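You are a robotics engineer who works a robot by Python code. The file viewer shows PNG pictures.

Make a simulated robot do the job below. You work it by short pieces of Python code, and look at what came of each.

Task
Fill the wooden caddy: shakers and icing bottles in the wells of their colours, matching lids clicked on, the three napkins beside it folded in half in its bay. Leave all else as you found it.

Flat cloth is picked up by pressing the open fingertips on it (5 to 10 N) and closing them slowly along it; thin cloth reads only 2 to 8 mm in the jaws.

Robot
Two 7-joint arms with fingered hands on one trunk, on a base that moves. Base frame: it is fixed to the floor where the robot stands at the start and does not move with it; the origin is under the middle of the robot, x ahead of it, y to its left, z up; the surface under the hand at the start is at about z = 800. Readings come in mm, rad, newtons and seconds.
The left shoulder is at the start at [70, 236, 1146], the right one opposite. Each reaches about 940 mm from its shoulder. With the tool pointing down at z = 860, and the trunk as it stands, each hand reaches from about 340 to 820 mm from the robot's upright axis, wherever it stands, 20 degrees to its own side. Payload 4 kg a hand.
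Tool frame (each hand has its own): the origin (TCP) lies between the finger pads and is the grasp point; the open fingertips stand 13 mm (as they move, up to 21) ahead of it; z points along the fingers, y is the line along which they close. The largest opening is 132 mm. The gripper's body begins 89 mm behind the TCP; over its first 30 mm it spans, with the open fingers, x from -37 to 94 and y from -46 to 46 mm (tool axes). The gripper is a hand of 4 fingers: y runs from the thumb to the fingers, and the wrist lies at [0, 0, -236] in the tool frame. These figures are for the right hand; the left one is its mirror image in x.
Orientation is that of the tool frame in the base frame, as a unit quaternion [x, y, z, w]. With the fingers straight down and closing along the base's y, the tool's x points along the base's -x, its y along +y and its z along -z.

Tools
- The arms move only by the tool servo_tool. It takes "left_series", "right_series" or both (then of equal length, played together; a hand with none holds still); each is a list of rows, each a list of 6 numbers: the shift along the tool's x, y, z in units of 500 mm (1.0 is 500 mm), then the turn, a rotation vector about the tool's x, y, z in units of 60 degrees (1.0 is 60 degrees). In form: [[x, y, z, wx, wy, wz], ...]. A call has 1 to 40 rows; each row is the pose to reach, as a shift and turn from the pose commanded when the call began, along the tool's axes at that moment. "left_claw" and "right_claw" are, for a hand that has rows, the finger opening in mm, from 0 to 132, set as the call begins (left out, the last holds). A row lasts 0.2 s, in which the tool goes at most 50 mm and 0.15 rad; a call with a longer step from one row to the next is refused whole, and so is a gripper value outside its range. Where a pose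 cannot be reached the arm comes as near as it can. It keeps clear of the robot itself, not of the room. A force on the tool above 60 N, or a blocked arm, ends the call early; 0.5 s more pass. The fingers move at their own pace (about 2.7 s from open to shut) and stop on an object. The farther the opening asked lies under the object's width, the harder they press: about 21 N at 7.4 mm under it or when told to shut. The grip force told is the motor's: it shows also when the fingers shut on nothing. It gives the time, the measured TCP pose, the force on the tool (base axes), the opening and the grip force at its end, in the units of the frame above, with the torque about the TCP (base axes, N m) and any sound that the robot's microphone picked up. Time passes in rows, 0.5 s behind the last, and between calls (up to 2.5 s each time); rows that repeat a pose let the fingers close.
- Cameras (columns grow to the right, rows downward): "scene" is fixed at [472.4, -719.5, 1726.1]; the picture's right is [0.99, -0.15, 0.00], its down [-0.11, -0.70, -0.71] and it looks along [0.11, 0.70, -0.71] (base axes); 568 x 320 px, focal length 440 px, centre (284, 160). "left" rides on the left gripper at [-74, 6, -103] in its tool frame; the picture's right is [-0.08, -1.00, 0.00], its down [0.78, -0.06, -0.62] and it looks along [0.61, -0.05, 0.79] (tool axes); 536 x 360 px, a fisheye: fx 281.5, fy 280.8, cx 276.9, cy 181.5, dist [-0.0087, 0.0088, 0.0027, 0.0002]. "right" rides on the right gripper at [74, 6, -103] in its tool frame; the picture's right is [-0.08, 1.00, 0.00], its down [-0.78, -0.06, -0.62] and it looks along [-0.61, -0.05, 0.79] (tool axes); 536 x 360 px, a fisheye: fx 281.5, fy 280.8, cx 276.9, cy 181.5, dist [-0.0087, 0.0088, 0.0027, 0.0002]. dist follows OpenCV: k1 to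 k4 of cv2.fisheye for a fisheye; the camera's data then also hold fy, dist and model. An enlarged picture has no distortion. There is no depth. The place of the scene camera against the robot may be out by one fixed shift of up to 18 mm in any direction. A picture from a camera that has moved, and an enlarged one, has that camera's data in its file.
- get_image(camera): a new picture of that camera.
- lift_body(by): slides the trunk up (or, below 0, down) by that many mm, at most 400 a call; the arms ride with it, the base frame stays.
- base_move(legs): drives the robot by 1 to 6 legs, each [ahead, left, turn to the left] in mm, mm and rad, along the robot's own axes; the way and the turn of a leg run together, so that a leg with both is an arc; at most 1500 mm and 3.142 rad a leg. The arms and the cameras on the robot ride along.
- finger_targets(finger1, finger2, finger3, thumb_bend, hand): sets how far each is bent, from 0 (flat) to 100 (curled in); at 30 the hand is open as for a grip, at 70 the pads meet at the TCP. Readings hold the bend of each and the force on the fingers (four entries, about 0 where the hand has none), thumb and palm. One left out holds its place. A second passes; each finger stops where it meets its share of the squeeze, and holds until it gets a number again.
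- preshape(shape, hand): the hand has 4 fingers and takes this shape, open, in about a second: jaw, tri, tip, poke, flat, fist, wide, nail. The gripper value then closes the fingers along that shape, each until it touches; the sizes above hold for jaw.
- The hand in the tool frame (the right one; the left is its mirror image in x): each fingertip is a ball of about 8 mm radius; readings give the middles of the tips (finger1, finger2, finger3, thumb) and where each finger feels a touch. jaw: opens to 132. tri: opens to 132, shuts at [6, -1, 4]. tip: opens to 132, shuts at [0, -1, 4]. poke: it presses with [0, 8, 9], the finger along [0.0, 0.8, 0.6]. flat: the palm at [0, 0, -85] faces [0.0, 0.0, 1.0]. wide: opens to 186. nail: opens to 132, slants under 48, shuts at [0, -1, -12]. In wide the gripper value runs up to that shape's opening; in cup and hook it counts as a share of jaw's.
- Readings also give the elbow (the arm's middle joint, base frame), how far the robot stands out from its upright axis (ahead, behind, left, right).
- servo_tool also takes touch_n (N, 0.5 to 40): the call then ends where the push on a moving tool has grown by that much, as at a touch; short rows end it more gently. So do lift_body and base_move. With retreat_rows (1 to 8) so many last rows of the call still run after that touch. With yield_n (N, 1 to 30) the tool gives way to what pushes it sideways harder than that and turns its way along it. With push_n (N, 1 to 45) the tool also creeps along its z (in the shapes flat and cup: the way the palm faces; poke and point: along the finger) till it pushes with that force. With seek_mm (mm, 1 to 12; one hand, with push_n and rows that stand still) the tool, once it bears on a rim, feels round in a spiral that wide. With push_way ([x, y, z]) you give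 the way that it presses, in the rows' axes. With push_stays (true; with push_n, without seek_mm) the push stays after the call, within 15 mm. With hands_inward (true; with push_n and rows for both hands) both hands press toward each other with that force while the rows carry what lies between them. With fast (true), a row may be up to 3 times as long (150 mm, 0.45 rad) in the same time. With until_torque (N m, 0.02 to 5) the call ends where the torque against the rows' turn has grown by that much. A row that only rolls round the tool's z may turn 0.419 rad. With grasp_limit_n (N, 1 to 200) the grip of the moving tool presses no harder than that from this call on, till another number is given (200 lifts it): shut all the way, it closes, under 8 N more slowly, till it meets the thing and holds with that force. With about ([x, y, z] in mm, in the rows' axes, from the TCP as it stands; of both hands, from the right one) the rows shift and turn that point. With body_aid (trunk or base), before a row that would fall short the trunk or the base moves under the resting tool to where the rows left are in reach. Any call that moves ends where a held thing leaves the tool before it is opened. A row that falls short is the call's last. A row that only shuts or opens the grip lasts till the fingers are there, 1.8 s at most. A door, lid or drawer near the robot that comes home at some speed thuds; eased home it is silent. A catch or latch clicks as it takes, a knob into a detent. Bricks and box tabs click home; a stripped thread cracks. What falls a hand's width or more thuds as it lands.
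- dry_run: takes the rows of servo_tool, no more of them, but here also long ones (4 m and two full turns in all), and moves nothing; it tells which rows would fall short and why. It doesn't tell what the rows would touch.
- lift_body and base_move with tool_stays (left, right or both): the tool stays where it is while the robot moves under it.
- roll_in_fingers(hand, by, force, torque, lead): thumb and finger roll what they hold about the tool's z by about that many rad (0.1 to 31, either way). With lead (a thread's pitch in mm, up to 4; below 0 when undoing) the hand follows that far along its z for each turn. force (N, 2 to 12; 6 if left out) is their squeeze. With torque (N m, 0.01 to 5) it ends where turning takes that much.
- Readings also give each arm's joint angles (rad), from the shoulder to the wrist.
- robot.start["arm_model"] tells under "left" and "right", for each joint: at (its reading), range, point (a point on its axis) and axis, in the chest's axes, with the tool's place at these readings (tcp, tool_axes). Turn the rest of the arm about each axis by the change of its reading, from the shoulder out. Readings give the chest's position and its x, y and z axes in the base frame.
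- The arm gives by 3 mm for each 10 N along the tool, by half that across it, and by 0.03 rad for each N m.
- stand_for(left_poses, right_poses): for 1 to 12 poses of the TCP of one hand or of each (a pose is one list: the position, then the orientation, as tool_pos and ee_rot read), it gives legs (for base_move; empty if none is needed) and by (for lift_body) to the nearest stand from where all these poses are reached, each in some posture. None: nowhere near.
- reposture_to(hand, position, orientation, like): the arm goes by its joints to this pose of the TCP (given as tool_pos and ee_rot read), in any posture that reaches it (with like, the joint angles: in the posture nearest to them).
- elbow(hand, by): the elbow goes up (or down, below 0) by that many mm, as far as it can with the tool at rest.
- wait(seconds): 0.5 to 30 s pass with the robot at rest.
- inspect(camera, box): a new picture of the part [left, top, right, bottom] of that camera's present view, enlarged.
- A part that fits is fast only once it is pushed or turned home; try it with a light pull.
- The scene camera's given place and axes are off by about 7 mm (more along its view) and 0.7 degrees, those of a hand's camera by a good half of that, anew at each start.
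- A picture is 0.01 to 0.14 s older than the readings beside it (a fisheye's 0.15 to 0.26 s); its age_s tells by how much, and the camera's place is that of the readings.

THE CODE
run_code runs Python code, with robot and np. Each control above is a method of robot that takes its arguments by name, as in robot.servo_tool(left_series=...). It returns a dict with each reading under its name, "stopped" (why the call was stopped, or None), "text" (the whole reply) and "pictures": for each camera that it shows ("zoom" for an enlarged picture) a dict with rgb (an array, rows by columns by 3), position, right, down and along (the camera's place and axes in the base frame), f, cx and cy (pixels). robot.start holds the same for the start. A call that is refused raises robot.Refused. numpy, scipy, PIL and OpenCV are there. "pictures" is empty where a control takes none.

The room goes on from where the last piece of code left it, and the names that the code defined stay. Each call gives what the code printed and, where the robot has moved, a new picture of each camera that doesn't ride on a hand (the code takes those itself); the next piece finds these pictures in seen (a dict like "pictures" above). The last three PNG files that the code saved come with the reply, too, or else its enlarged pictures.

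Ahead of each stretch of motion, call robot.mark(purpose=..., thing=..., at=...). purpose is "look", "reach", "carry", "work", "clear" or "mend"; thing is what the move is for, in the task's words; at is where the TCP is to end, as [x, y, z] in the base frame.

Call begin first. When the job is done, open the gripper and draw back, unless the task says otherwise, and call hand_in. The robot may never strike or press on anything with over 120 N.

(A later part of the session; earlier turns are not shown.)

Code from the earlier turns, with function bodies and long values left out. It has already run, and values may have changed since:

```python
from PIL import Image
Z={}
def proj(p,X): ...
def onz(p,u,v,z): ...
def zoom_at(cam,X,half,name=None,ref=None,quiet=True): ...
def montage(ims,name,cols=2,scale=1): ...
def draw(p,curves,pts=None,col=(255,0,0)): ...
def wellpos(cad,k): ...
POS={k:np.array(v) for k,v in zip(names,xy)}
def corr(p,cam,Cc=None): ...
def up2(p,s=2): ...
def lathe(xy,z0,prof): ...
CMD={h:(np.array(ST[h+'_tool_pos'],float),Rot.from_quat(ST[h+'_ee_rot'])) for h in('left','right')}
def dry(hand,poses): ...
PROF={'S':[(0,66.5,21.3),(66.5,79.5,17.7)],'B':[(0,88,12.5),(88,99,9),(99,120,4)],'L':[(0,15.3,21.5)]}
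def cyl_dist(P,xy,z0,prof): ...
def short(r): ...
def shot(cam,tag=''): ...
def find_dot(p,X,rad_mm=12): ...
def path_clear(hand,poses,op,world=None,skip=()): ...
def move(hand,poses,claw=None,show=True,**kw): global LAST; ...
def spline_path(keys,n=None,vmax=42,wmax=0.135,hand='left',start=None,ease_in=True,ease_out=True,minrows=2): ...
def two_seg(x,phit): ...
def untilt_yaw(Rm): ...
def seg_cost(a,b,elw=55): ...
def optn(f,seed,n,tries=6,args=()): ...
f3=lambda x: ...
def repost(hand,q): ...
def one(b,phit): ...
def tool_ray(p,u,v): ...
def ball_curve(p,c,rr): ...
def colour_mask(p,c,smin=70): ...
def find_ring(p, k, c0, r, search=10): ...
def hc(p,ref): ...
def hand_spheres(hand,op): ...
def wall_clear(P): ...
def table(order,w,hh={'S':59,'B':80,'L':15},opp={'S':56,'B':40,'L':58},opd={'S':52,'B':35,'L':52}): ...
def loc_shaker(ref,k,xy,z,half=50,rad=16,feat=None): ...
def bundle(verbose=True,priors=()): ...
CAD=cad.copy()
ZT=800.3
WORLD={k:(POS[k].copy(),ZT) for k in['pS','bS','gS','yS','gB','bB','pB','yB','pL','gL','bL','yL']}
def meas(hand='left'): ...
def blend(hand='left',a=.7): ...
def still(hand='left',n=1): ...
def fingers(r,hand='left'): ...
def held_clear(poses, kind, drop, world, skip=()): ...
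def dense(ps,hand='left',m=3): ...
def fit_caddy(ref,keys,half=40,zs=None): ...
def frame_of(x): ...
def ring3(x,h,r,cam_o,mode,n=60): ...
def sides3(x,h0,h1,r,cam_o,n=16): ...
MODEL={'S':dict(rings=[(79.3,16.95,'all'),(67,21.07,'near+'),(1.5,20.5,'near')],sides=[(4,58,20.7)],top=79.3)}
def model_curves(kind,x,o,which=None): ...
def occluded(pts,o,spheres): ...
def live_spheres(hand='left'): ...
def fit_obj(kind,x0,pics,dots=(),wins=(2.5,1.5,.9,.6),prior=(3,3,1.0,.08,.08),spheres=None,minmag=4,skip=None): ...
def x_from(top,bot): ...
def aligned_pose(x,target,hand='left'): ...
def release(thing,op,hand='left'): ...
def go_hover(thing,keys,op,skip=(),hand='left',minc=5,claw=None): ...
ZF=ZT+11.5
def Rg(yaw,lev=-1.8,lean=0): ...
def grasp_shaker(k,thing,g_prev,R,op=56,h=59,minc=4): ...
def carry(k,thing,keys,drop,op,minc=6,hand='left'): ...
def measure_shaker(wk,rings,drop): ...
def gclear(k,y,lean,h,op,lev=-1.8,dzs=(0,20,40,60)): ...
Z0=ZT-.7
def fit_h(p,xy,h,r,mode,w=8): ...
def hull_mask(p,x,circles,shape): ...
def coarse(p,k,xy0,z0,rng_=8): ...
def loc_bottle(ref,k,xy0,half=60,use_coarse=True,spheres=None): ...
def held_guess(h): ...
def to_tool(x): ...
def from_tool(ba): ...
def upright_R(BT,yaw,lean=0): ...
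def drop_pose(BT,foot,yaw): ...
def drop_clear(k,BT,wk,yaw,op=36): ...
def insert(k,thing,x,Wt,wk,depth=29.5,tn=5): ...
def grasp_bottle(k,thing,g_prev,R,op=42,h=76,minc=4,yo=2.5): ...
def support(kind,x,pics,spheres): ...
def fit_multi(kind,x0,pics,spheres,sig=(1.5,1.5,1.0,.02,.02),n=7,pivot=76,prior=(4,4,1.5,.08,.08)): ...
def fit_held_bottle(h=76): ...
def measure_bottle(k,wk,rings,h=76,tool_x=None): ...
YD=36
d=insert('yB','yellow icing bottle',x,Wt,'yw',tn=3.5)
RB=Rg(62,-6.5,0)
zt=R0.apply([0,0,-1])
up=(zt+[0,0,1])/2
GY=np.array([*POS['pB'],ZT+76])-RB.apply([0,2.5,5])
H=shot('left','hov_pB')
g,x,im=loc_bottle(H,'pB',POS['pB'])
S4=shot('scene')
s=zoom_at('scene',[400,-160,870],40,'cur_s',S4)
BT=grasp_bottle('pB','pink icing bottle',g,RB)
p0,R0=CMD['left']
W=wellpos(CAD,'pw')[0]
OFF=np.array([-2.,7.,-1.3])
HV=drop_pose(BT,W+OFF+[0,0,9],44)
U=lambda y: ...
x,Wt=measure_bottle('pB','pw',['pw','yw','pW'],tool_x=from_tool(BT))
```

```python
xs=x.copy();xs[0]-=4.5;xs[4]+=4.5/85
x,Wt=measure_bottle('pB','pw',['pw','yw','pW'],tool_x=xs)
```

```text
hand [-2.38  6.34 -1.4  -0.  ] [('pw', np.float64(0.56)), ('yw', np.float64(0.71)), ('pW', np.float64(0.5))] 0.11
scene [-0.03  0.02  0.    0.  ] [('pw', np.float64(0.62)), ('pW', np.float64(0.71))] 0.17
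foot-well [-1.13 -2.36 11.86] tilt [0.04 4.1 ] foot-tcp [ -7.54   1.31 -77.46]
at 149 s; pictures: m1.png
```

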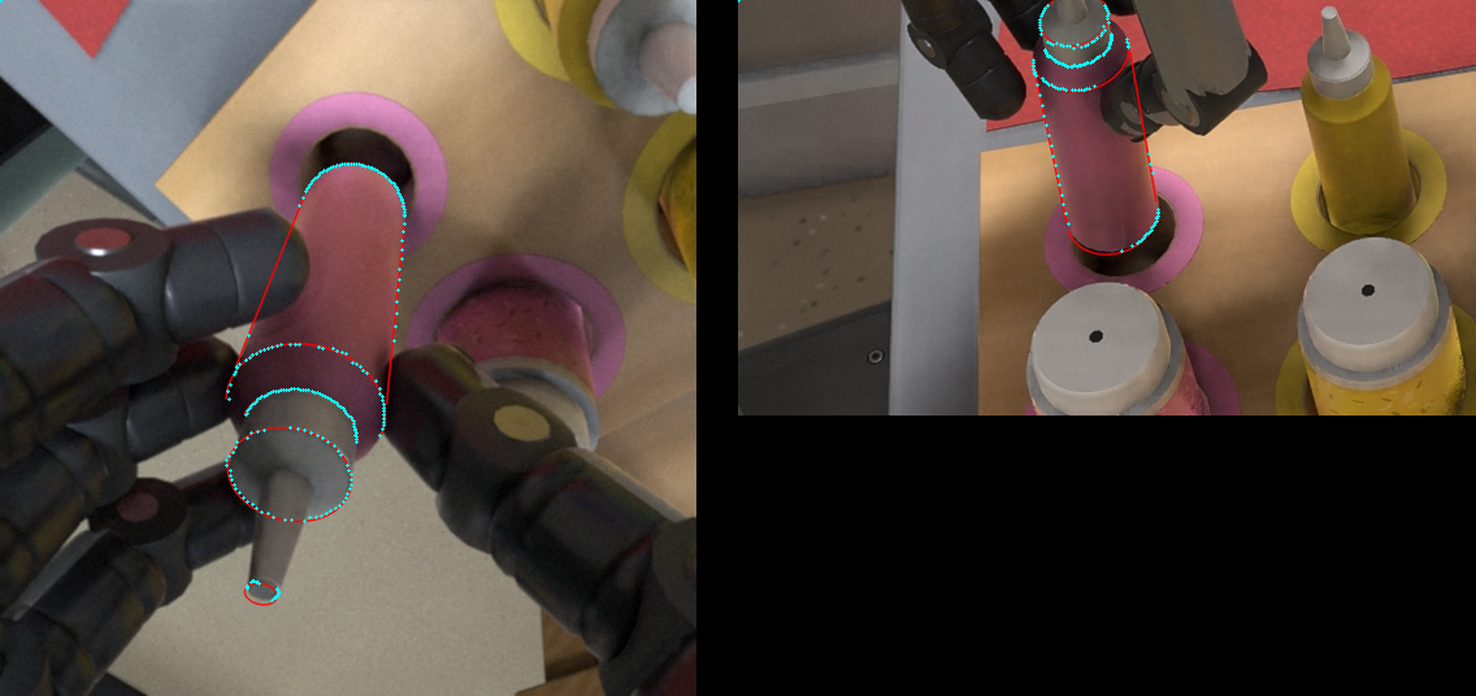

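```python
d=insert('pB','pink icing bottle',x,Wt,'pw',tn=3.5)
CX=np.array([np.cos(CAD[3]),np.sin(CAD[3])]);CY=np.array([-CX[1],CX[0]])
def cad_uv(P): P=np.atleast_2d(P);return (P[:,:2]-CAD[:2])@CX,(P[:,:2]-CAD[:2])@CY
S5=corr(shot('scene'),'scene')
print('caddy corners',[np.round(cad_uv(onz(corr(Z[n],'scene'),u,v,CAD[2])),1).ravel() for n,u,v in[('s_b',482,213),('s_b',443,50),('s_b',57,113),('s_b',56,291)]])
def clearance(hand,pos,R,op,world,skip=()):
    S=hand_spheres(hand,op);P=R.apply(S[:,:3])+pos
    best=((wall_clear(P)-S[:,3]).min(),'wall')
    u,v=cad_uv(P);dd=np.sqrt(np.maximum(np.maximum(-45-u,u-261),0)**2+np.maximum(np.maximum(-222-v,v-105),0)**2+np.maximum(P[:,2]-CAD[2],0)**2)-S[:,3]
    if 'caddy' not in skip and dd.min()<best[0]: best=(dd.min(),'caddy')
    for k,(xy,z0) in world.items():
        if k in skip: continue
        d=(cyl_dist(P,xy,z0,PROF[k[1]])-S[:,3]).min()
        if d<best[0]: best=(d,k)
    return best
yw=list(range(60,226,15));print('\t',' '.join('%4d'%y for y in yw));Wsave=dict(WORLD)
for k in('pL','yL','gL','bL'):
    print(k,'\t',' '.join('%4d'%gclear(k,y,0,10,58)[0] for y in yw))
    c=wellpos(CAD,k[0]+'W')[0][:2]
    print(' drop\t',' '.join('%4d'%min(clearance('left',np.array([*c,ZF+67+15+dz]),Rg(y),52,WORLD,(k,k[0]+'S'))[0] for dz in(0,20,40)) for y in yw))
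    WORLD[k]=(c,ZF+67)
WORLD.update(Wsave)
```

```text
t=152.0 stop=stopped in row 8 (left hand): the force on the tool changed by as much as was asked; the commanded pose now lies on the row's line, as far along as the tool got
 left pos=[ 293.3 -137.8  890.9] yaw=44.5 zax=[-0.08, 0.073, -0.994] F=[-0.3  0.1  1.5] M=[ 0.   -0.03 -0.01] op=18.5 grip=11.7 q=[ 1.85  0.15 -1.92  2.29 -1.13  0.12  0.27]
  left_touch: [None, [-1.1, 15.2, 4.1], None, [0.1, -11.0, 5.0]]
  left joints allow a turn about the tool's z of: [3.316, -2.793]
  stops so far: 1, the hardest at 60 N
  stopped in row 8 (left hand): the force on the tool changed by as much as was asked; the commanded pose now lies on the row's line, as far along as the tool got
foot below rim 27.17937771003642
caddy corners [array([257.9, -44.2]), array([257.7, 101.5]), array([-41.9, 101.8]), array([-41.4, -44.1])]
	   60   75   90  105  120  135  150  165  180  195  210  225
pL 	   63   58   55   56   61   64   64   56   50   51   55   52
 drop	   10   11    8    9   15   22   16    6   -4    0   12    7
yL 	   95   88   85   86   91  100  101   97   96   98  101   92
 drop	   -1    0    4    3    0    0    7    6   -4    0   12    7
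gL 	    1   -5   -8   -6   -1    7    7    3    2    4    7    0
 drop	   -1    0    4    3    0    0    7    6   -4    0   12    7
bL 	   -9   -9   -9   -9   -9   -9   -6   -2   -5   11   15    5
 drop	   -1    0    4    3    0    0    7    6   -4    0   12   21
at 152 s; pictures: scene
```

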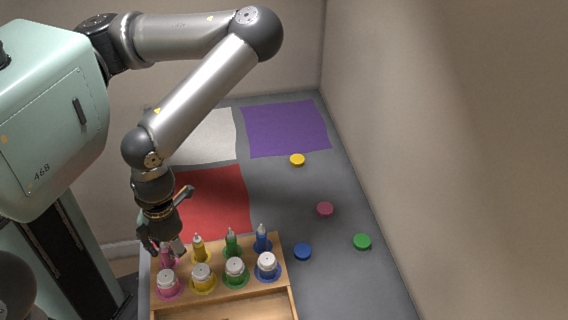

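```python
assert d>26.5
release('pink icing bottle',38)
p0,R0=CMD['left'];RL=Rg(115);zt=R0.apply([0,0,-1]);up=(zt+[0,0,1])/2
keys=[(p0+up*64,R0),(np.array([420,-70,972.]),Rg(65,-4)),(np.array([600,-25,935.]),Rg(100)),(np.array([*POS['pL'],858.]),RL)]
ps=spline_path(keys);D=dense(ps);print(len(ps),path_clear('left',D[3:12],38,skip=('pB',)),path_clear('left',D[9:],58),short(dry('left',ps)))
# the fingers widen only once they are above the bottle's nozzle
print(min(clearance('left',p,R,min(58,38+10*(i/3+.3)),WORLD,('pB',))[0] for i,(p,R) in enumerate(D[:12])))
```

```text
open 37.6 [0.1, 0.0, 0.0, 0.0, 0.0, 0.0]
14 (np.float64(19.515599032483333), 'yB') (np.float64(17.35662968629281), 'yB') every row is in reach
17.35662968629281
at 154 s; pictures: scene
```

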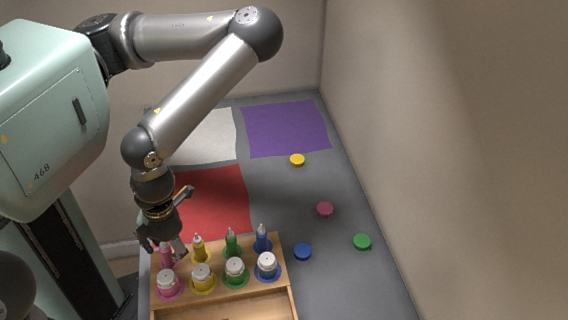

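```python
robot.mark(purpose='reach',thing='pink lid',at=[float(v) for v in ps[-1][0]])
r=move('left',ps,claw=58);blend('left',1.)
H=shot('left','hov_pL');q=hc(zoom_at('left',[*POS['pL'],810],55,None,H),H);c=coarse(q,'pL',POS['pL'],Z0);print(c,POS['pL'])
for h,r_,m in[(15,21,'all'),(13.5,21.4,'near+'),(0.5,21.4,'near')]: print(h,r_,fit_h(q,c,h,r_,m,w=6))
S5=shot('scene');s=corr(zoom_at('scene',[400,-165,880],42,None,S5),'scene');cv=[]
for k in'pygb':
    cv+=lathe(wellpos(CAD,k+'W')[0],ZF+.6,[(79.3,16.95)])+lathe(wellpos(CAD,k+'w')[0],ZF+.6,[(98,9),(119.3,2)])
montage([q,draw(q,lathe(c,Z0,[(0.5,21.4),(15,21.)]))],'m1.png',scale=1.3)
Image.fromarray(draw(up2(s),cv)).save('m2.png')
```

```text
t=157.5 stop=None
 left pos=[683.3 -18.4 858.1] yaw=114.8 zax=[-0.026, -0.012, -1.0] F=[-1.5 -1.1  0.9] M=[ 0.18 -0.26  0.  ] op=57.4 grip=0.1 q=[ 1.83  0.78 -2.17  1.58 -1.15  0.21  0.18]
  left joints allow a turn about the tool's z of: [3.316, -2.967]
  stops so far: 1, the hardest at 60 N
[681.02 -20.44] [684.02 -17.44]
15 21 (np.float64(16.16), np.float64(21.47), np.float64(0.1), 54)
13.5 21.4 (np.float64(16.15), np.float64(21.51), np.float64(0.08), 55)
0.5 21.4 (np.float64(0.38), np.float64(21.45), np.float64(0.09), 58)
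at 158 s; pictures: scene, m1.png, m2.png
```

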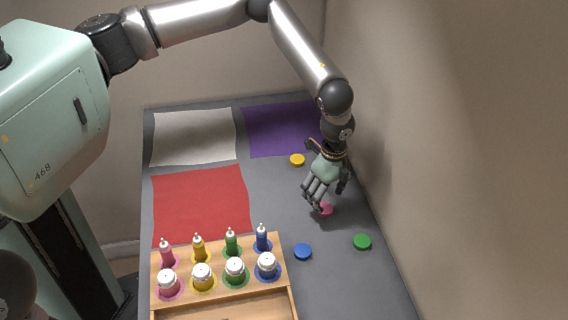

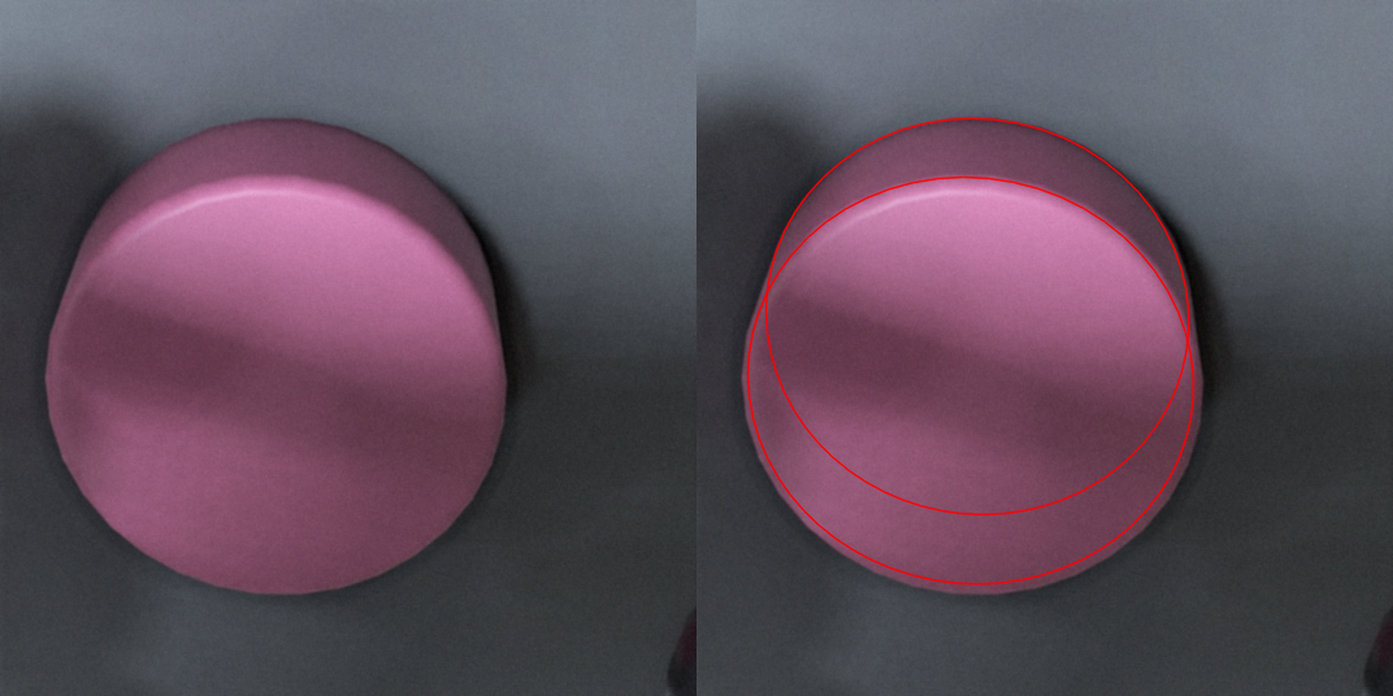

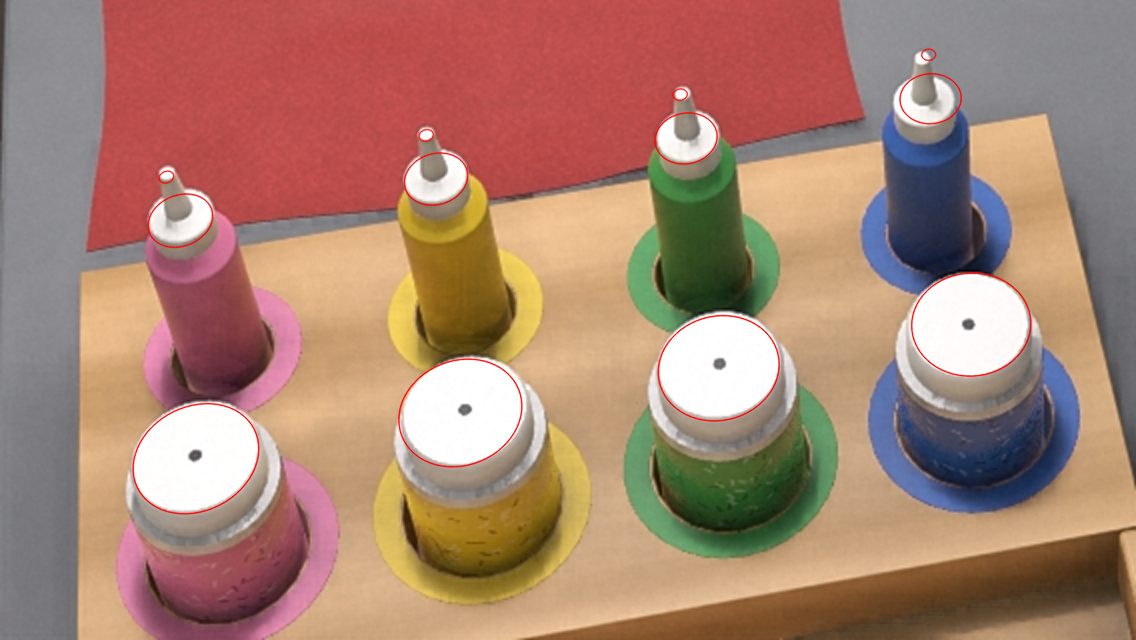

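```python
MODEL['L']=dict(rings=[(15.9,21.45,'all'),(0.4,21.45,'near')],sides=[],top=16.5)
PROF['L']=[(0,16.6,21.5)]
def loc_lid(ref,k,xy0,half=58,use_coarse=True):
    q=hc(zoom_at('left',[*xy0[:2],810],half,None,ref),ref);xy=coarse(q,k,xy0[:2],Z0) if use_coarse else np.array(xy0[:2])
    x,ims=fit_obj('L',[*xy,Z0,0,0],[q],wins=(1.5,1.,.6),prior=(3,3,1.,.002,.002),minmag=2.,spheres=live_spheres())
    return x[:3],x,ims[0]
def grasp_lid(k,thing,g_prev,R,op=58,h=10.3,minc=4):
    H=shot('left');g,x,im=loc_lid(H,k,g_prev);print('again',g);assert np.linalg.norm(g[:2]-g_prev[:2])<1.2
    zt=(g[2]+Z0)/2
    GP=np.array([g[0],g[1],zt+h])-R.apply([0,0,4.5]);ps=spline_path([(GP+[0,0,26],R),(GP,R)],vmax=16)
    off=g[:2]-POS[k];c=path_clear('left',[(p-[*off,0],R_) for p,R_ in dense(ps)],op,skip=(k,));print('clear',c);assert c[0]>minc
    robot.mark(purpose='reach',thing=thing,at=[float(v) for v in GP])
    r=move('left',ps);blend('left',1.)
    G=shot('left');g2,x,im2=loc_lid(G,k,g,half=75,use_coarse=False);tp,Rt=meas();t=Rt.inv().apply(g2+[0,0,h]-tp);print('at grasp',g2,'in tool',t,r['left_finger forces'])
    assert r['stopped'] is None and np.hypot(t[0],t[1])<3.5
    r=move('left',still(n=9),claw=0,grasp_limit_n=18);fingers(r);blend('left',1.)
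    G=shot('left');q=hc(zoom_at('left',g2+[0,0,10],75,None,G),G)
    x,ims=fit_multi('L',np.array([*g2,0,0]),[q],live_spheres(),n=5,sig=(1,1,.7,.02,.02),pivot=10,prior=(3,3,1.5,.06,.06));BT=to_tool(x);print('closed',x[:3],np.degrees(x[3:]),BT)
    montage([im2,ims[0]],'m2.png',scale=1.2)
    return BT
g,x,im=loc_lid(H,'pL',POS['pL']);print(g)
BT=grasp_lid('pL','pink lid',g,RL)
```

```text
[681.14 -20.16 800.21]
again [681.13 -20.2  800.13]
clear (np.float64(57.621872808915555), 'wall')
t=158.9 stop=None
 left pos=[681.6 -20.3 814.8] yaw=115.3 zax=[-0.029, -0.012, -1.0] F=[-1.4 -1.1  0.7] M=[ 0.16 -0.24 -0.01] op=57.4 grip=0.0 q=[ 1.74  0.76 -2.17  1.54 -1.08  0.16  0.18]
  left joints allow a turn about the tool's z of: [3.316, -2.967]
  stops so far: 1, the hardest at 60 N
at grasp [682.13 -19.6  799.26] in tool [-0.4  -0.94  5.21] [0.0, 0.0, 0.0, 0.0, 0.1, 0.0]
t=161.7 stop=None
 left pos=[681.5 -20.2 814.8] yaw=115.3 zax=[-0.029, -0.012, -1.0] F=[-1.5 -1.2  0.8] M=[ 0.19 -0.26 -0.01] op=30.0 grip=12.0 q=[ 1.74  0.76 -2.17  1.54 -1.08  0.16  0.18]
  left_mean force: [-1.46, -1.19, 0.96]
  left_touch: [[-18.2, 12.0, 4.2], [-1.1, 21.1, 3.6], [17.8, 8.7, 2.3], [-1.1, -23.1, 1.8]]
  right_mean force: [-0.17, -0.3, 0.23]
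  left joints allow a turn about the tool's z of: [3.316, -2.967]
  stops so far: 1, the hardest at 60 N
 tips [[-23.0, 15.3, 4.7], [0.0, 26.9, 4.7], [24.0, 12.1, 5.2], [0.6, -28.9, 3.2]] ff [4.0, 4.5, 3.1, 0.1, 11.3, 0.0]
closed [681.55 -19.08 802.18] [ 0.49 -2.83] (array([-0.97, -0.92, 12.6 ]), array([-0.01,  0.08, -1.  ]))
at 162 s; pictures: scene, m2.png
```

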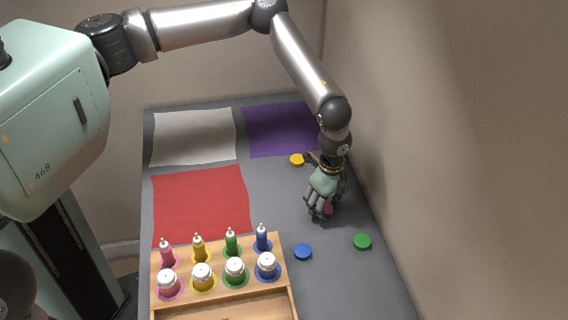

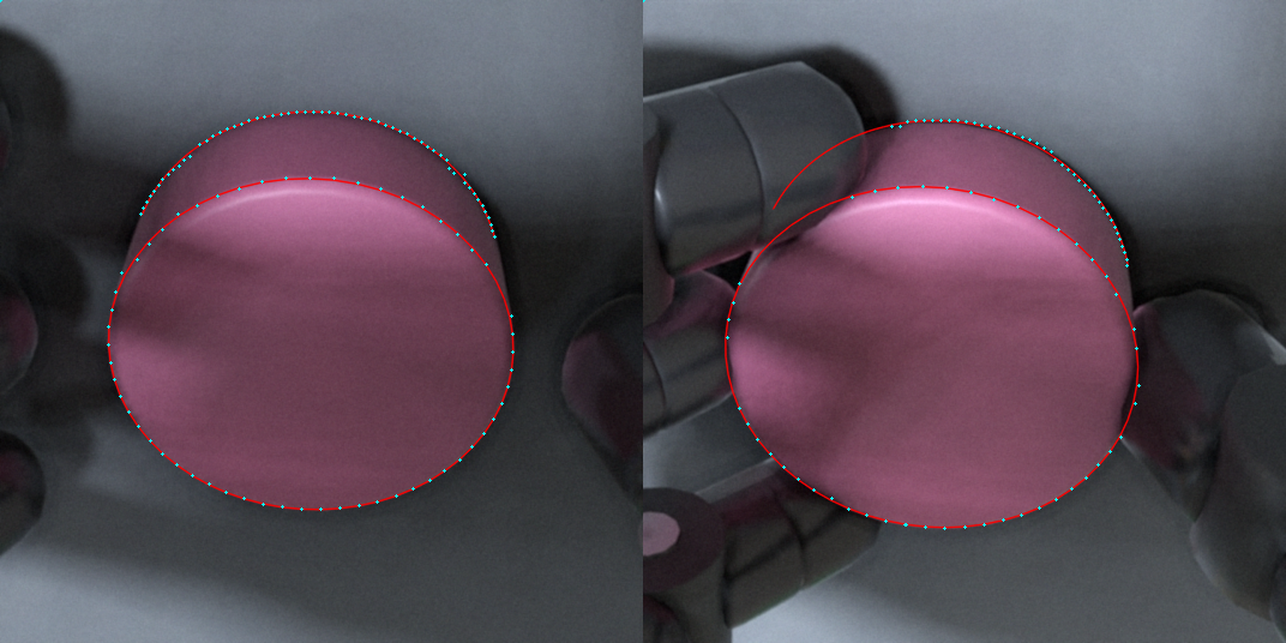

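```python
s=corr(zoom_at('scene',[400,-200,890],42,None,S5),'scene');SH_XY={}
for k in'pygb':
    c=wellpos(CAD,k+'W')[0];sz=corr(zoom_at('scene',[c[0],c[1],891.5],27,None,S5),'scene');b=find_dot(sz,[c[0],c[1],891.5],8);SH_XY[k]=onz(sz,*b[0],891.5);print(k,SH_XY[k]-c)
    WORLD[k+'S']=(SH_XY[k][:2],ZF)
def lid_carry(k,thing,BT,yaw,OFF,mid):
    p0,R0=CMD['left'];HV=drop_pose(BT,SH_XY[k[0]]+OFF+[0,0,7],yaw)
    keys=[(p0+[0,0,8],R0)]+mid+[(HV[0]+[0,0,38],HV[1]),HV]
    ps=spline_path(keys,vmax=42);D=dense(ps)
    c1=path_clear('left',D,44,skip=(k,k[0]+'S'));c2=held_clear(D[2:],'L',13.5,WORLD,(k,k[0]+'S'));d=short(dry('left',ps));print(len(ps),c1,c2,d)
    assert c1[0]>3 and c2[0]>6 and 'every row' in d
    robot.mark(purpose='carry',thing=thing,at=[float(v) for v in ps[-1][0]])
    r=move('left',ps);fingers(r);blend('left',1.);return r
U=lambda y:upright_R(BT,y)
r=lid_carry('pL','pink lid',BT,135,np.array([-2.3,7,-1.3]),[(np.array([668,-28,860.]),U(116)),(np.array([590,-80,945.]),U(120)),(np.array([420,-165,968.]),U(130))])
V=shot('left');S=shot('scene');tp,Rt=meas()
q=hc(zoom_at('left',tp+[0,0,-25],85,None,V),V);s=corr(zoom_at('scene',SH_XY['p']+[0,0,-10],27,None,S),'scene')
montage([q,s,V],'m1.png',scale=1.3)
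```

```text
p [-0.29  0.97 49.82]
y [ 1.25  0.8  49.82]
g [ 0.32  1.37 49.82]
b [-0.81  0.1  49.82]
15 (np.float64(14.769471889415321), 'bB') (np.float64(12.376065875830704), 'bB') every row is in reach
t=165.9 stop=None
 left pos=[ 296.2 -200.6  910.3] yaw=135.0 zax=[-0.07, -0.049, -0.996] F=[-1.8 -1.6  0.9] M=[ 0.26 -0.3  -0.01] op=29.4 grip=13.0 q=[ 1.84  0.12 -1.83  2.2  -1.15  0.08  1.81]
  left_touch: [[-18.1, 12.2, 3.3], [-1.4, 21.2, 3.1], [17.9, 8.2, 2.8], [-0.4, -21.6, 2.3]]
  left joints allow a turn about the tool's z of: [4.887, -1.222]
  stops so far: 1, the hardest at 60 N
 tips [[-23.0, 15.3, 4.7], [-0.4, 25.7, 5.1], [22.8, 11.1, 5.9], [0.6, -28.9, 3.2]] ff [4.7, 4.6, 4.0, 0.0, 11.5, 0.0]
at 166 s; pictures: scene, m1.png
```

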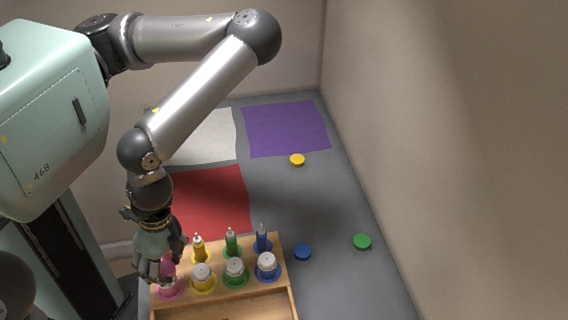

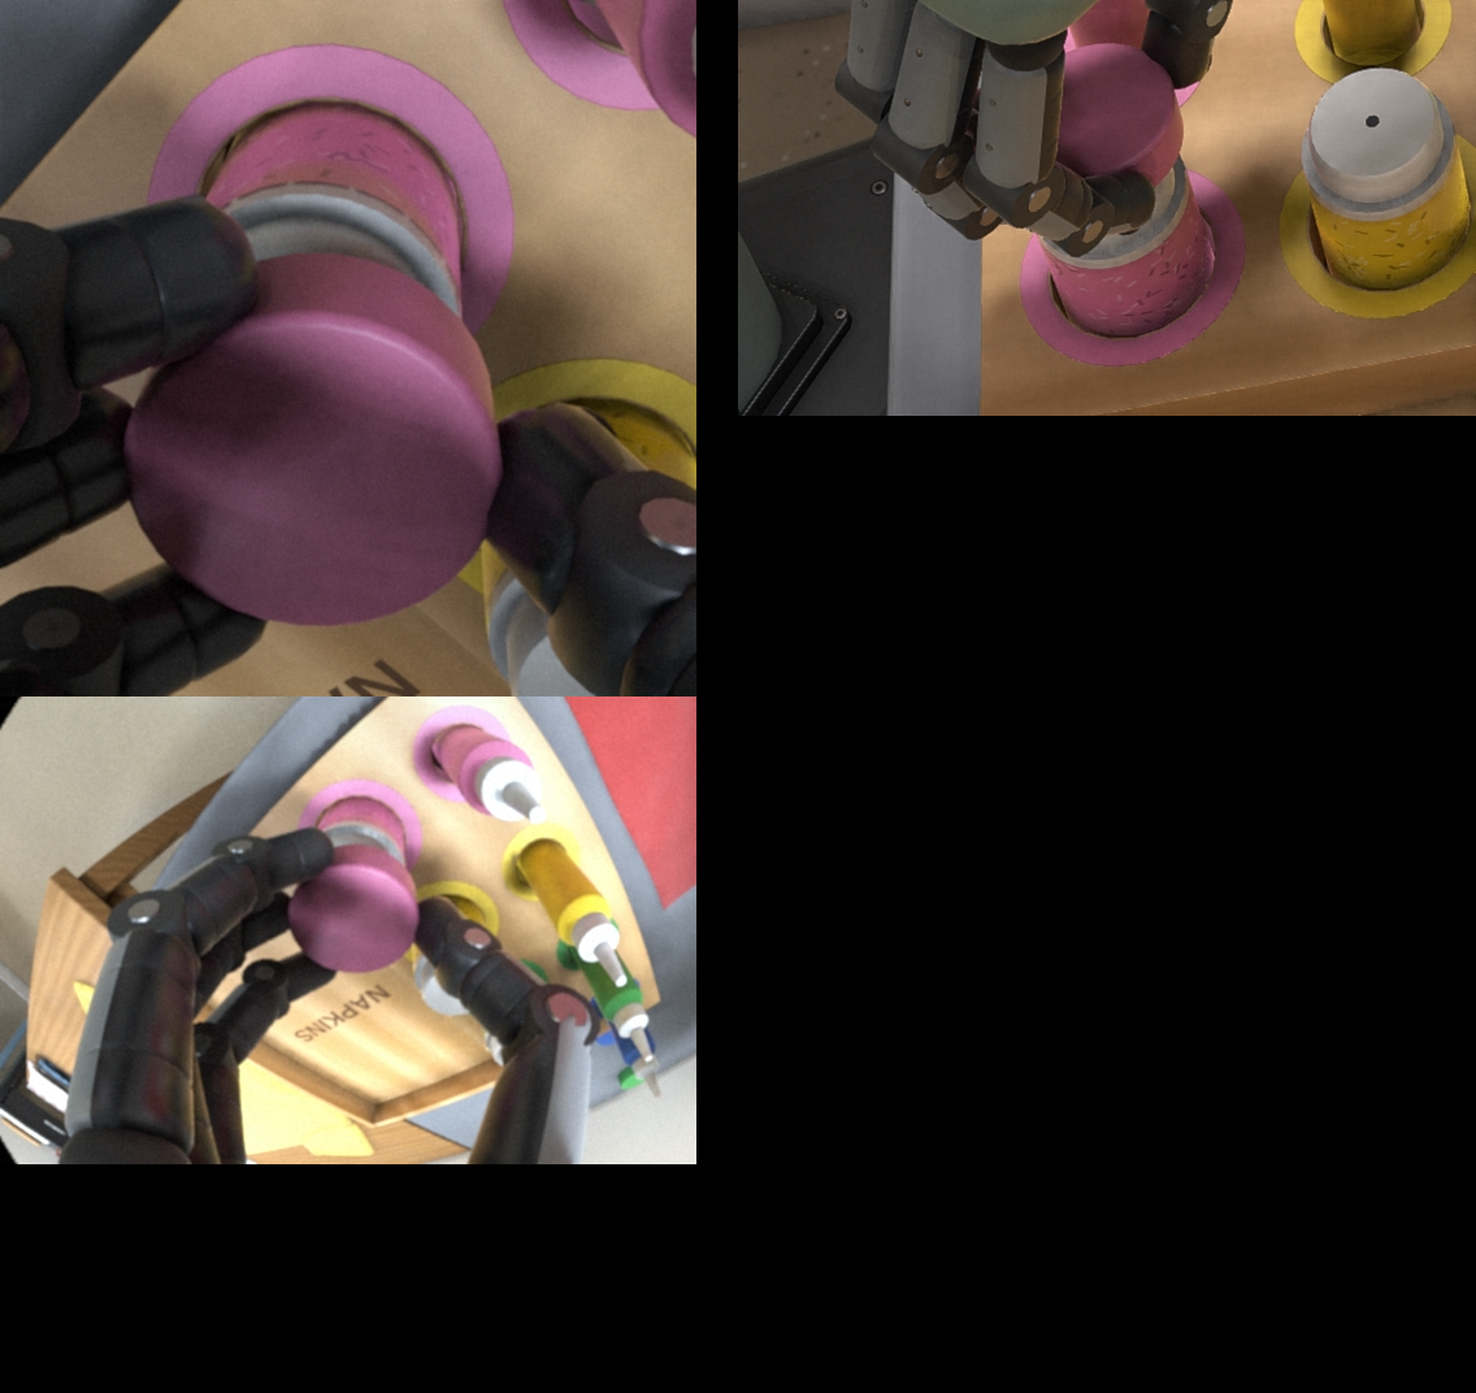

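```python
MODEL['C']=dict(rings=[(67,21.07,'near')],sides=[],top=79.3)
def measure_lid(k,BT,rings):
    V=shot('left');S=shot('scene');tp,Rt=meas();SP=live_spheres()
    dh,info,sd=fit_caddy(V,rings);print('hand',dh,info,round(sd,2))
    ds,info,sd=fit_caddy(S,rings);print('scene',ds,info,round(sd,2))
    q=hc(zoom_at('left',tp+[0,0,-20],80,None,V),V);s=corr(zoom_at('scene',SH_XY[k[0]]+[0,0,0],27,None,S),'scene');s['position']=s['position']+dh[:3]-ds[:3]
    x,ims=fit_multi('L',from_tool(BT),[q,s],SP,n=7,sig=(.8,.8,.6,.025,.025),pivot=10,prior=(3,3,2,.08,.08))
    top=SH_XY[k[0]]+dh[:3];b,R=frame_of(x)
    SP2=np.vstack([SP,[[*(b+R[:,2]*8+R@[14*np.cos(a),14*np.sin(a),0]),9] for a in np.linspace(0,6.28,14)]])
    xs,im2=fit_obj('C',[top[0],top[1],top[2]-79.3,0,0],[q],wins=(.9,.6,.5),prior=(1.5,1.5,.3,.002,.002),minmag=2.,spheres=SP2)
    print('collar vs scene-based',xs[:3]+[0,0,79.3]-top)
    top2=np.array([*((xs[:2]*2+top[:2])/3),top[2]])
    print('lid-top',x[:3]-top2,'tilt',np.degrees(x[3:]),'in tool',to_tool(x))
    montage([draw(dict(q,rgb=ims[0]),model_curves('C',xs,q['position']),col=(0,255,0)),ims[1]],'m1.png',scale=1.5)
    return x,top2
x,top=measure_lid('pL',BT,['pW','pw','yw','yW'])
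```

```text
hand [-3.32  5.98 -1.8  -0.  ] [('pW', np.float64(0.45)), ('pw', np.float64(0.72)), ('yw', np.float64(0.72)), ('yW', np.float64(0.39))] 0.13
scene [ 0.13 -0.12 -0.02  0.  ] [('pW', np.float64(0.72)), ('yw', np.float64(0.52))] 0.13
collar vs scene-based [0.63 0.01 0.08]
lid-top [1.46 2.22 8.03] tilt [-0.21  1.54] in tool (array([-0.48, -1.16, 12.52]), array([ 0.  ,  0.06, -1.  ]))
at 166 s; pictures: m1.png
```

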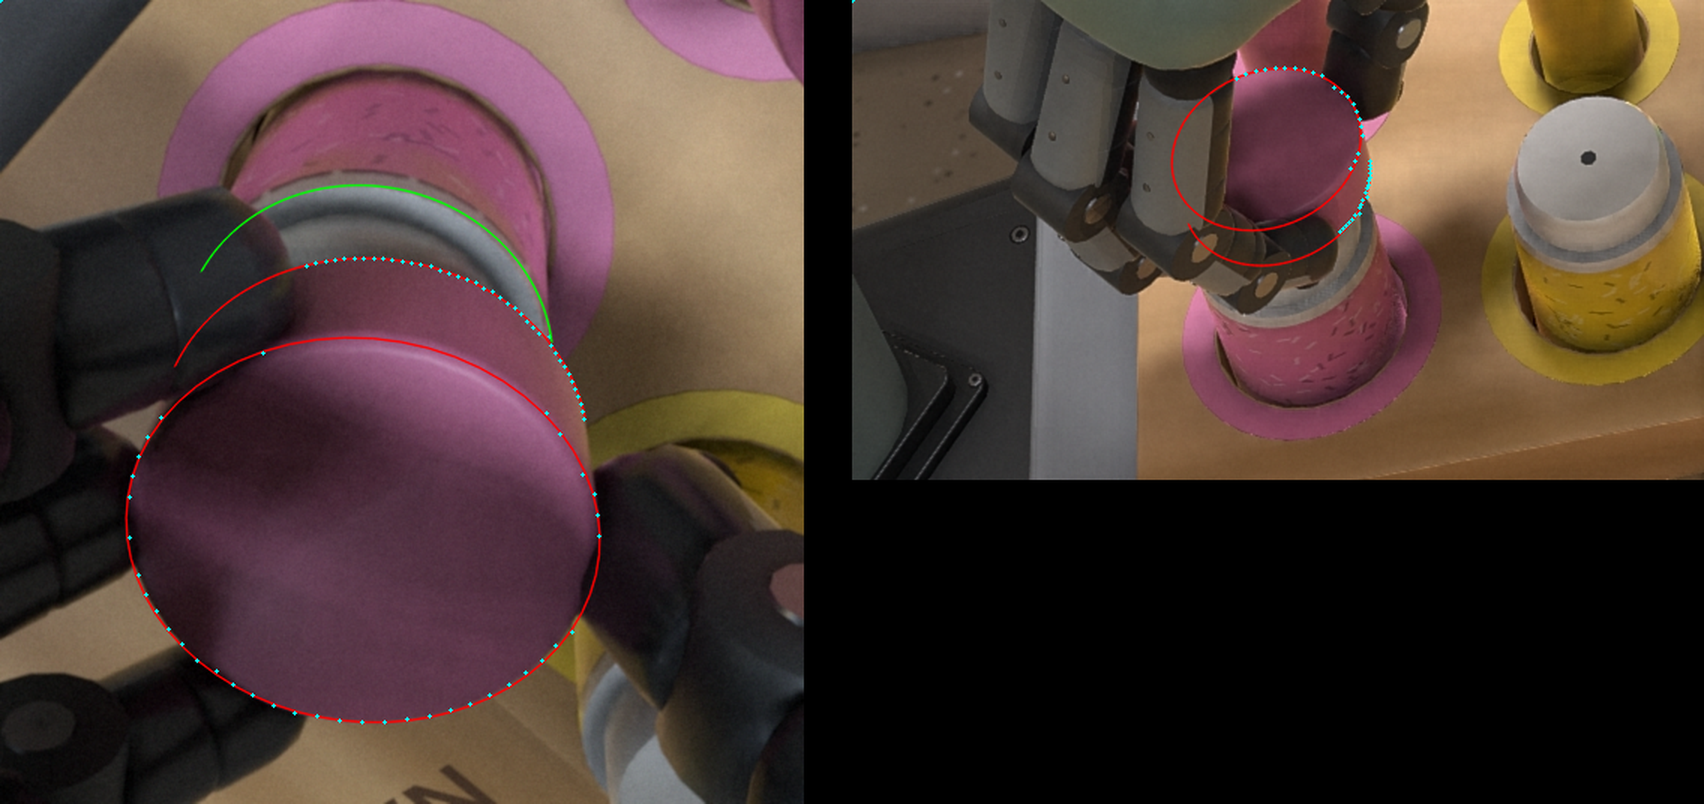

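```python
A=aligned_pose(x,top+[0,0,3.5])
ps=[A]+[(A[0]+[0,0,-d],A[1]) for d in(2,4.5,7,9.5,12,14,16,18)]
robot.mark(purpose='carry',thing='pink lid',at=[float(v) for v in A[0]+[0,0,-15.8]])
r=move('left',ps,touch_n=5);fingers(r);print('lid rim below shaker top',A[0][2]-r['left_tool_pos'][2]-3.5);print(r['text'][-300:])
V=shot('left');S=shot('scene');tp,Rt=meas()
q=hc(zoom_at('left',tp+[0,0,-20],80,None,V),V);s=corr(zoom_at('scene',SH_XY['p']+[0,0,-10],27,None,S),'scene')
montage([q,s],'m1.png',scale=1.3)
```

```text
t=168.4 stop=stopped in row 9 (left hand): the force on the tool changed by as much as was asked; the commanded pose now lies on the row's line, as far along as the tool got
 left pos=[ 294.4 -203.1  891.3] yaw=134.9 zax=[-0.039, -0.042, -0.998] F=[0.2 0.3 1.7] M=[-0.07  0.    0.  ] op=29.4 grip=17.2 q=[ 1.81  0.07 -1.86  2.18 -1.16  0.03  1.82]
  left_touch: [[-18.5, 11.4, 3.8], [-0.9, 19.7, 3.1], [18.0, 8.2, 2.8], [-0.3, -22.4, 2.0]]
  left joints allow a turn about the tool's z of: [4.887, -1.222]
  stops so far: 1, the hardest at 60 N
  stopped in row 9 (left hand): the force on the tool changed by as much as was asked; the commanded pose now lies on the row's line, as far along as the tool got
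 tips [[-23.3, 14.3, 4.2], [-0.4, 25.7, 5.1], [22.8, 11.1, 5.9], [0.6, -28.9, 3.2]] ff [6.2, 6.0, 4.9, 0.0, 14.7, 0.0]
lid rim below shaker top 10.971812218597734
.1, 1228.8]
chest axes: [[0.8616, -0.5076, -0.0031], [0.5076, 0.8616, 0.0015], [0.0019, -0.0029, 1.0]]
stops so far: 1, the hardest at 60 N
stopped in row 9 (left hand): the force on the tool changed by as much as was asked; the commanded pose now lies on the row's line, as far along as the tool got
at 169 s; pictures: scene, m1.png
```

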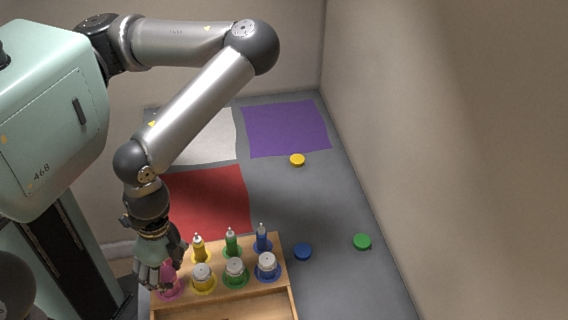

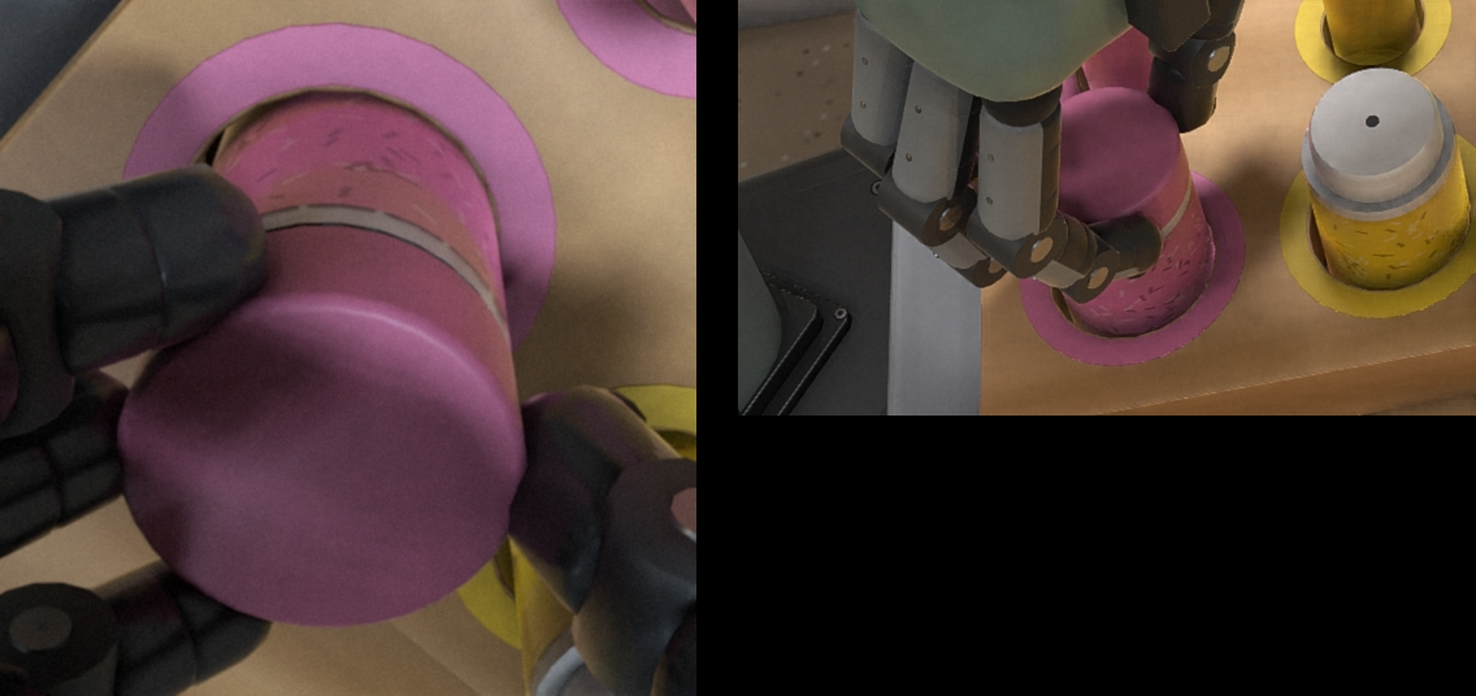

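```python
def down_way(hand='left'): return [float(v) for v in CMD[hand][1].inv().apply([0,0,-1])]
robot.mark(purpose='work',thing='pink lid',at=[float(v) for v in meas()[0]+[0,0,-2]])
z0=meas()[0][2]
r=move('left',still(n=4),push_n=15,push_way=down_way());fingers(r);print('moved',z0-r['left_tool_pos'][2])
print([l for l in r['text'].split('\n') if not l.startswith(('left_','right_','chest','clock'))])
V=shot('left');S=shot('scene');tp,Rt=meas()
q=hc(zoom_at('left',tp+[0,0,-20],80,None,V),V);s=corr(zoom_at('scene',SH_XY['p']+[0,0,-10],27,None,S),'scene')
montage([q,s],'m1.png',scale=1.3)
```

```text
t=169.7 stop=None
 left pos=[ 294.6 -203.3  888.5] yaw=134.9 zax=[-0.039, -0.042, -0.998] F=[-0.7  2.2 16. ] M=[ 0.03  0.   -0.01] op=29.7 grip=18.1 q=[ 1.81  0.07 -1.87  2.17 -1.16  0.02  1.81]
  left_mean force: [0.1, 0.48, 9.81]
  left_touch: [[-18.7, 11.0, 4.2], [-0.5, 20.8, 4.1], [18.1, 8.0, 2.9], [-0.2, -22.0, 2.5]]
  right_mean force: [-0.07, -0.05, 0.09]
  left joints allow a turn about the tool's z of: [4.887, -1.222]
  heard: snap
  stops so far: 1, the hardest at 60 N
 tips [[-22.7, 13.1, 4.3], [-0.4, 25.7, 5.1], [22.6, 11.2, 4.2], [0.6, -28.9, 3.2]] ff [7.8, 6.8, 5.2, 0.0, 17.5, 0.0]
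moved 2.7999999999999545
["left joints allow a turn about the tool's z of: [4.887, -1.222]", 'trunk travel left (down, up): [-708.0, 232.0]', 'robot x, y, heading: [40.2, -8.4, -0.538]', 'stands out: [500.0, 290.0, 310.0, 590.0]', 'heard: snap', 'stops so far: 1, the hardest at 60 N']
at 170 s; pictures: scene, m1.png
```

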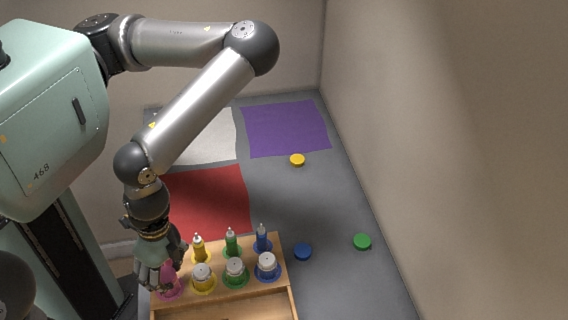

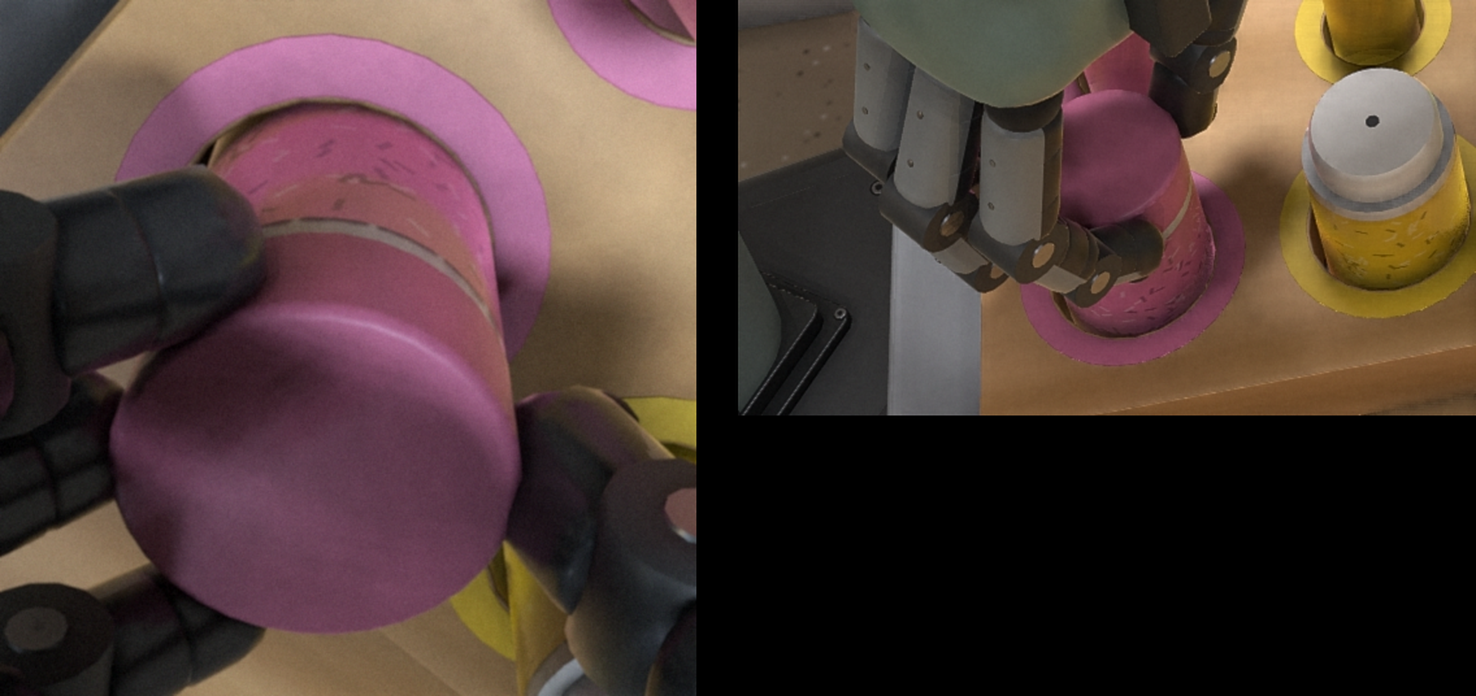

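```python
import inspect as _i
V0=shot('left');S0=shot('scene');p_before=meas()[0].copy()
p0,R0=CMD['left']
robot.mark(purpose='work',thing='pink lid',at=[float(v) for v in p0+[0,0,5]])
r=move('left',[(p0+[0,0,4],R0),(p0+[0,0,8],R0)]+[(p0+[0,0,8],R0)]*2);fingers(r)
print(r['left_mean force'] if 'left_mean force' in r else None, meas()[0]-p_before)
V1=shot('left');S1=shot('scene')
a=zoom_at('left',meas()[0]+[0,0,-20],80,None,V1);s=zoom_at('scene',SH_XY['p'],27,None,S1)
b=proj(V0,p_before+[0,0,-20]);print(b)
import cv2
def crop(P,c,h): 
    c=np.round(np.ravel(c)).astype(int);return cv2.resize(P['rgb'][max(0,c[1]-h):c[1]+h,max(0,c[0]-h):c[0]+h],None,fx=3,fy=3,interpolation=cv2.INTER_CUBIC)
montage([crop(V0,b,80),crop(V1,b,80),s['rgb']],'m1.png',cols=3,scale=1)
```

```text
t=170.8 stop=None
 left pos=[ 294.5 -203.3  891.9] yaw=134.9 zax=[-0.039, -0.042, -0.998] F=[ 0.3  0.  -1.1] M=[-0.03  0.05 -0.02] op=29.4 grip=13.1 q=[ 1.81  0.08 -1.86  2.18 -1.16  0.03  1.82]
  left_mean force: [0.16, 0.24, -1.03]
  left_touch: [[-18.5, 10.4, 4.5], [-0.1, 20.8, 3.5], [18.3, 8.7, 4.6], [-1.1, -21.5, 1.8]]
  right_mean force: [-0.01, -0.16, 0.21]
  left joints allow a turn about the tool's z of: [4.887, -1.222]
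  stops so far: 1, the hardest at 60 N
 tips [[-23.6, 14.1, 5.1], [-0.4, 25.7, 5.1], [22.5, 11.1, 4.5], [0.6, -28.9, 3.2]] ff [5.8, 5.2, 3.7, 0.0, 11.2, 0.0]
[0.16, 0.24, -1.03] [-0.1  0.   3.4]
[[279.54 147.58]]
at 171 s; pictures: scene, m1.png
```

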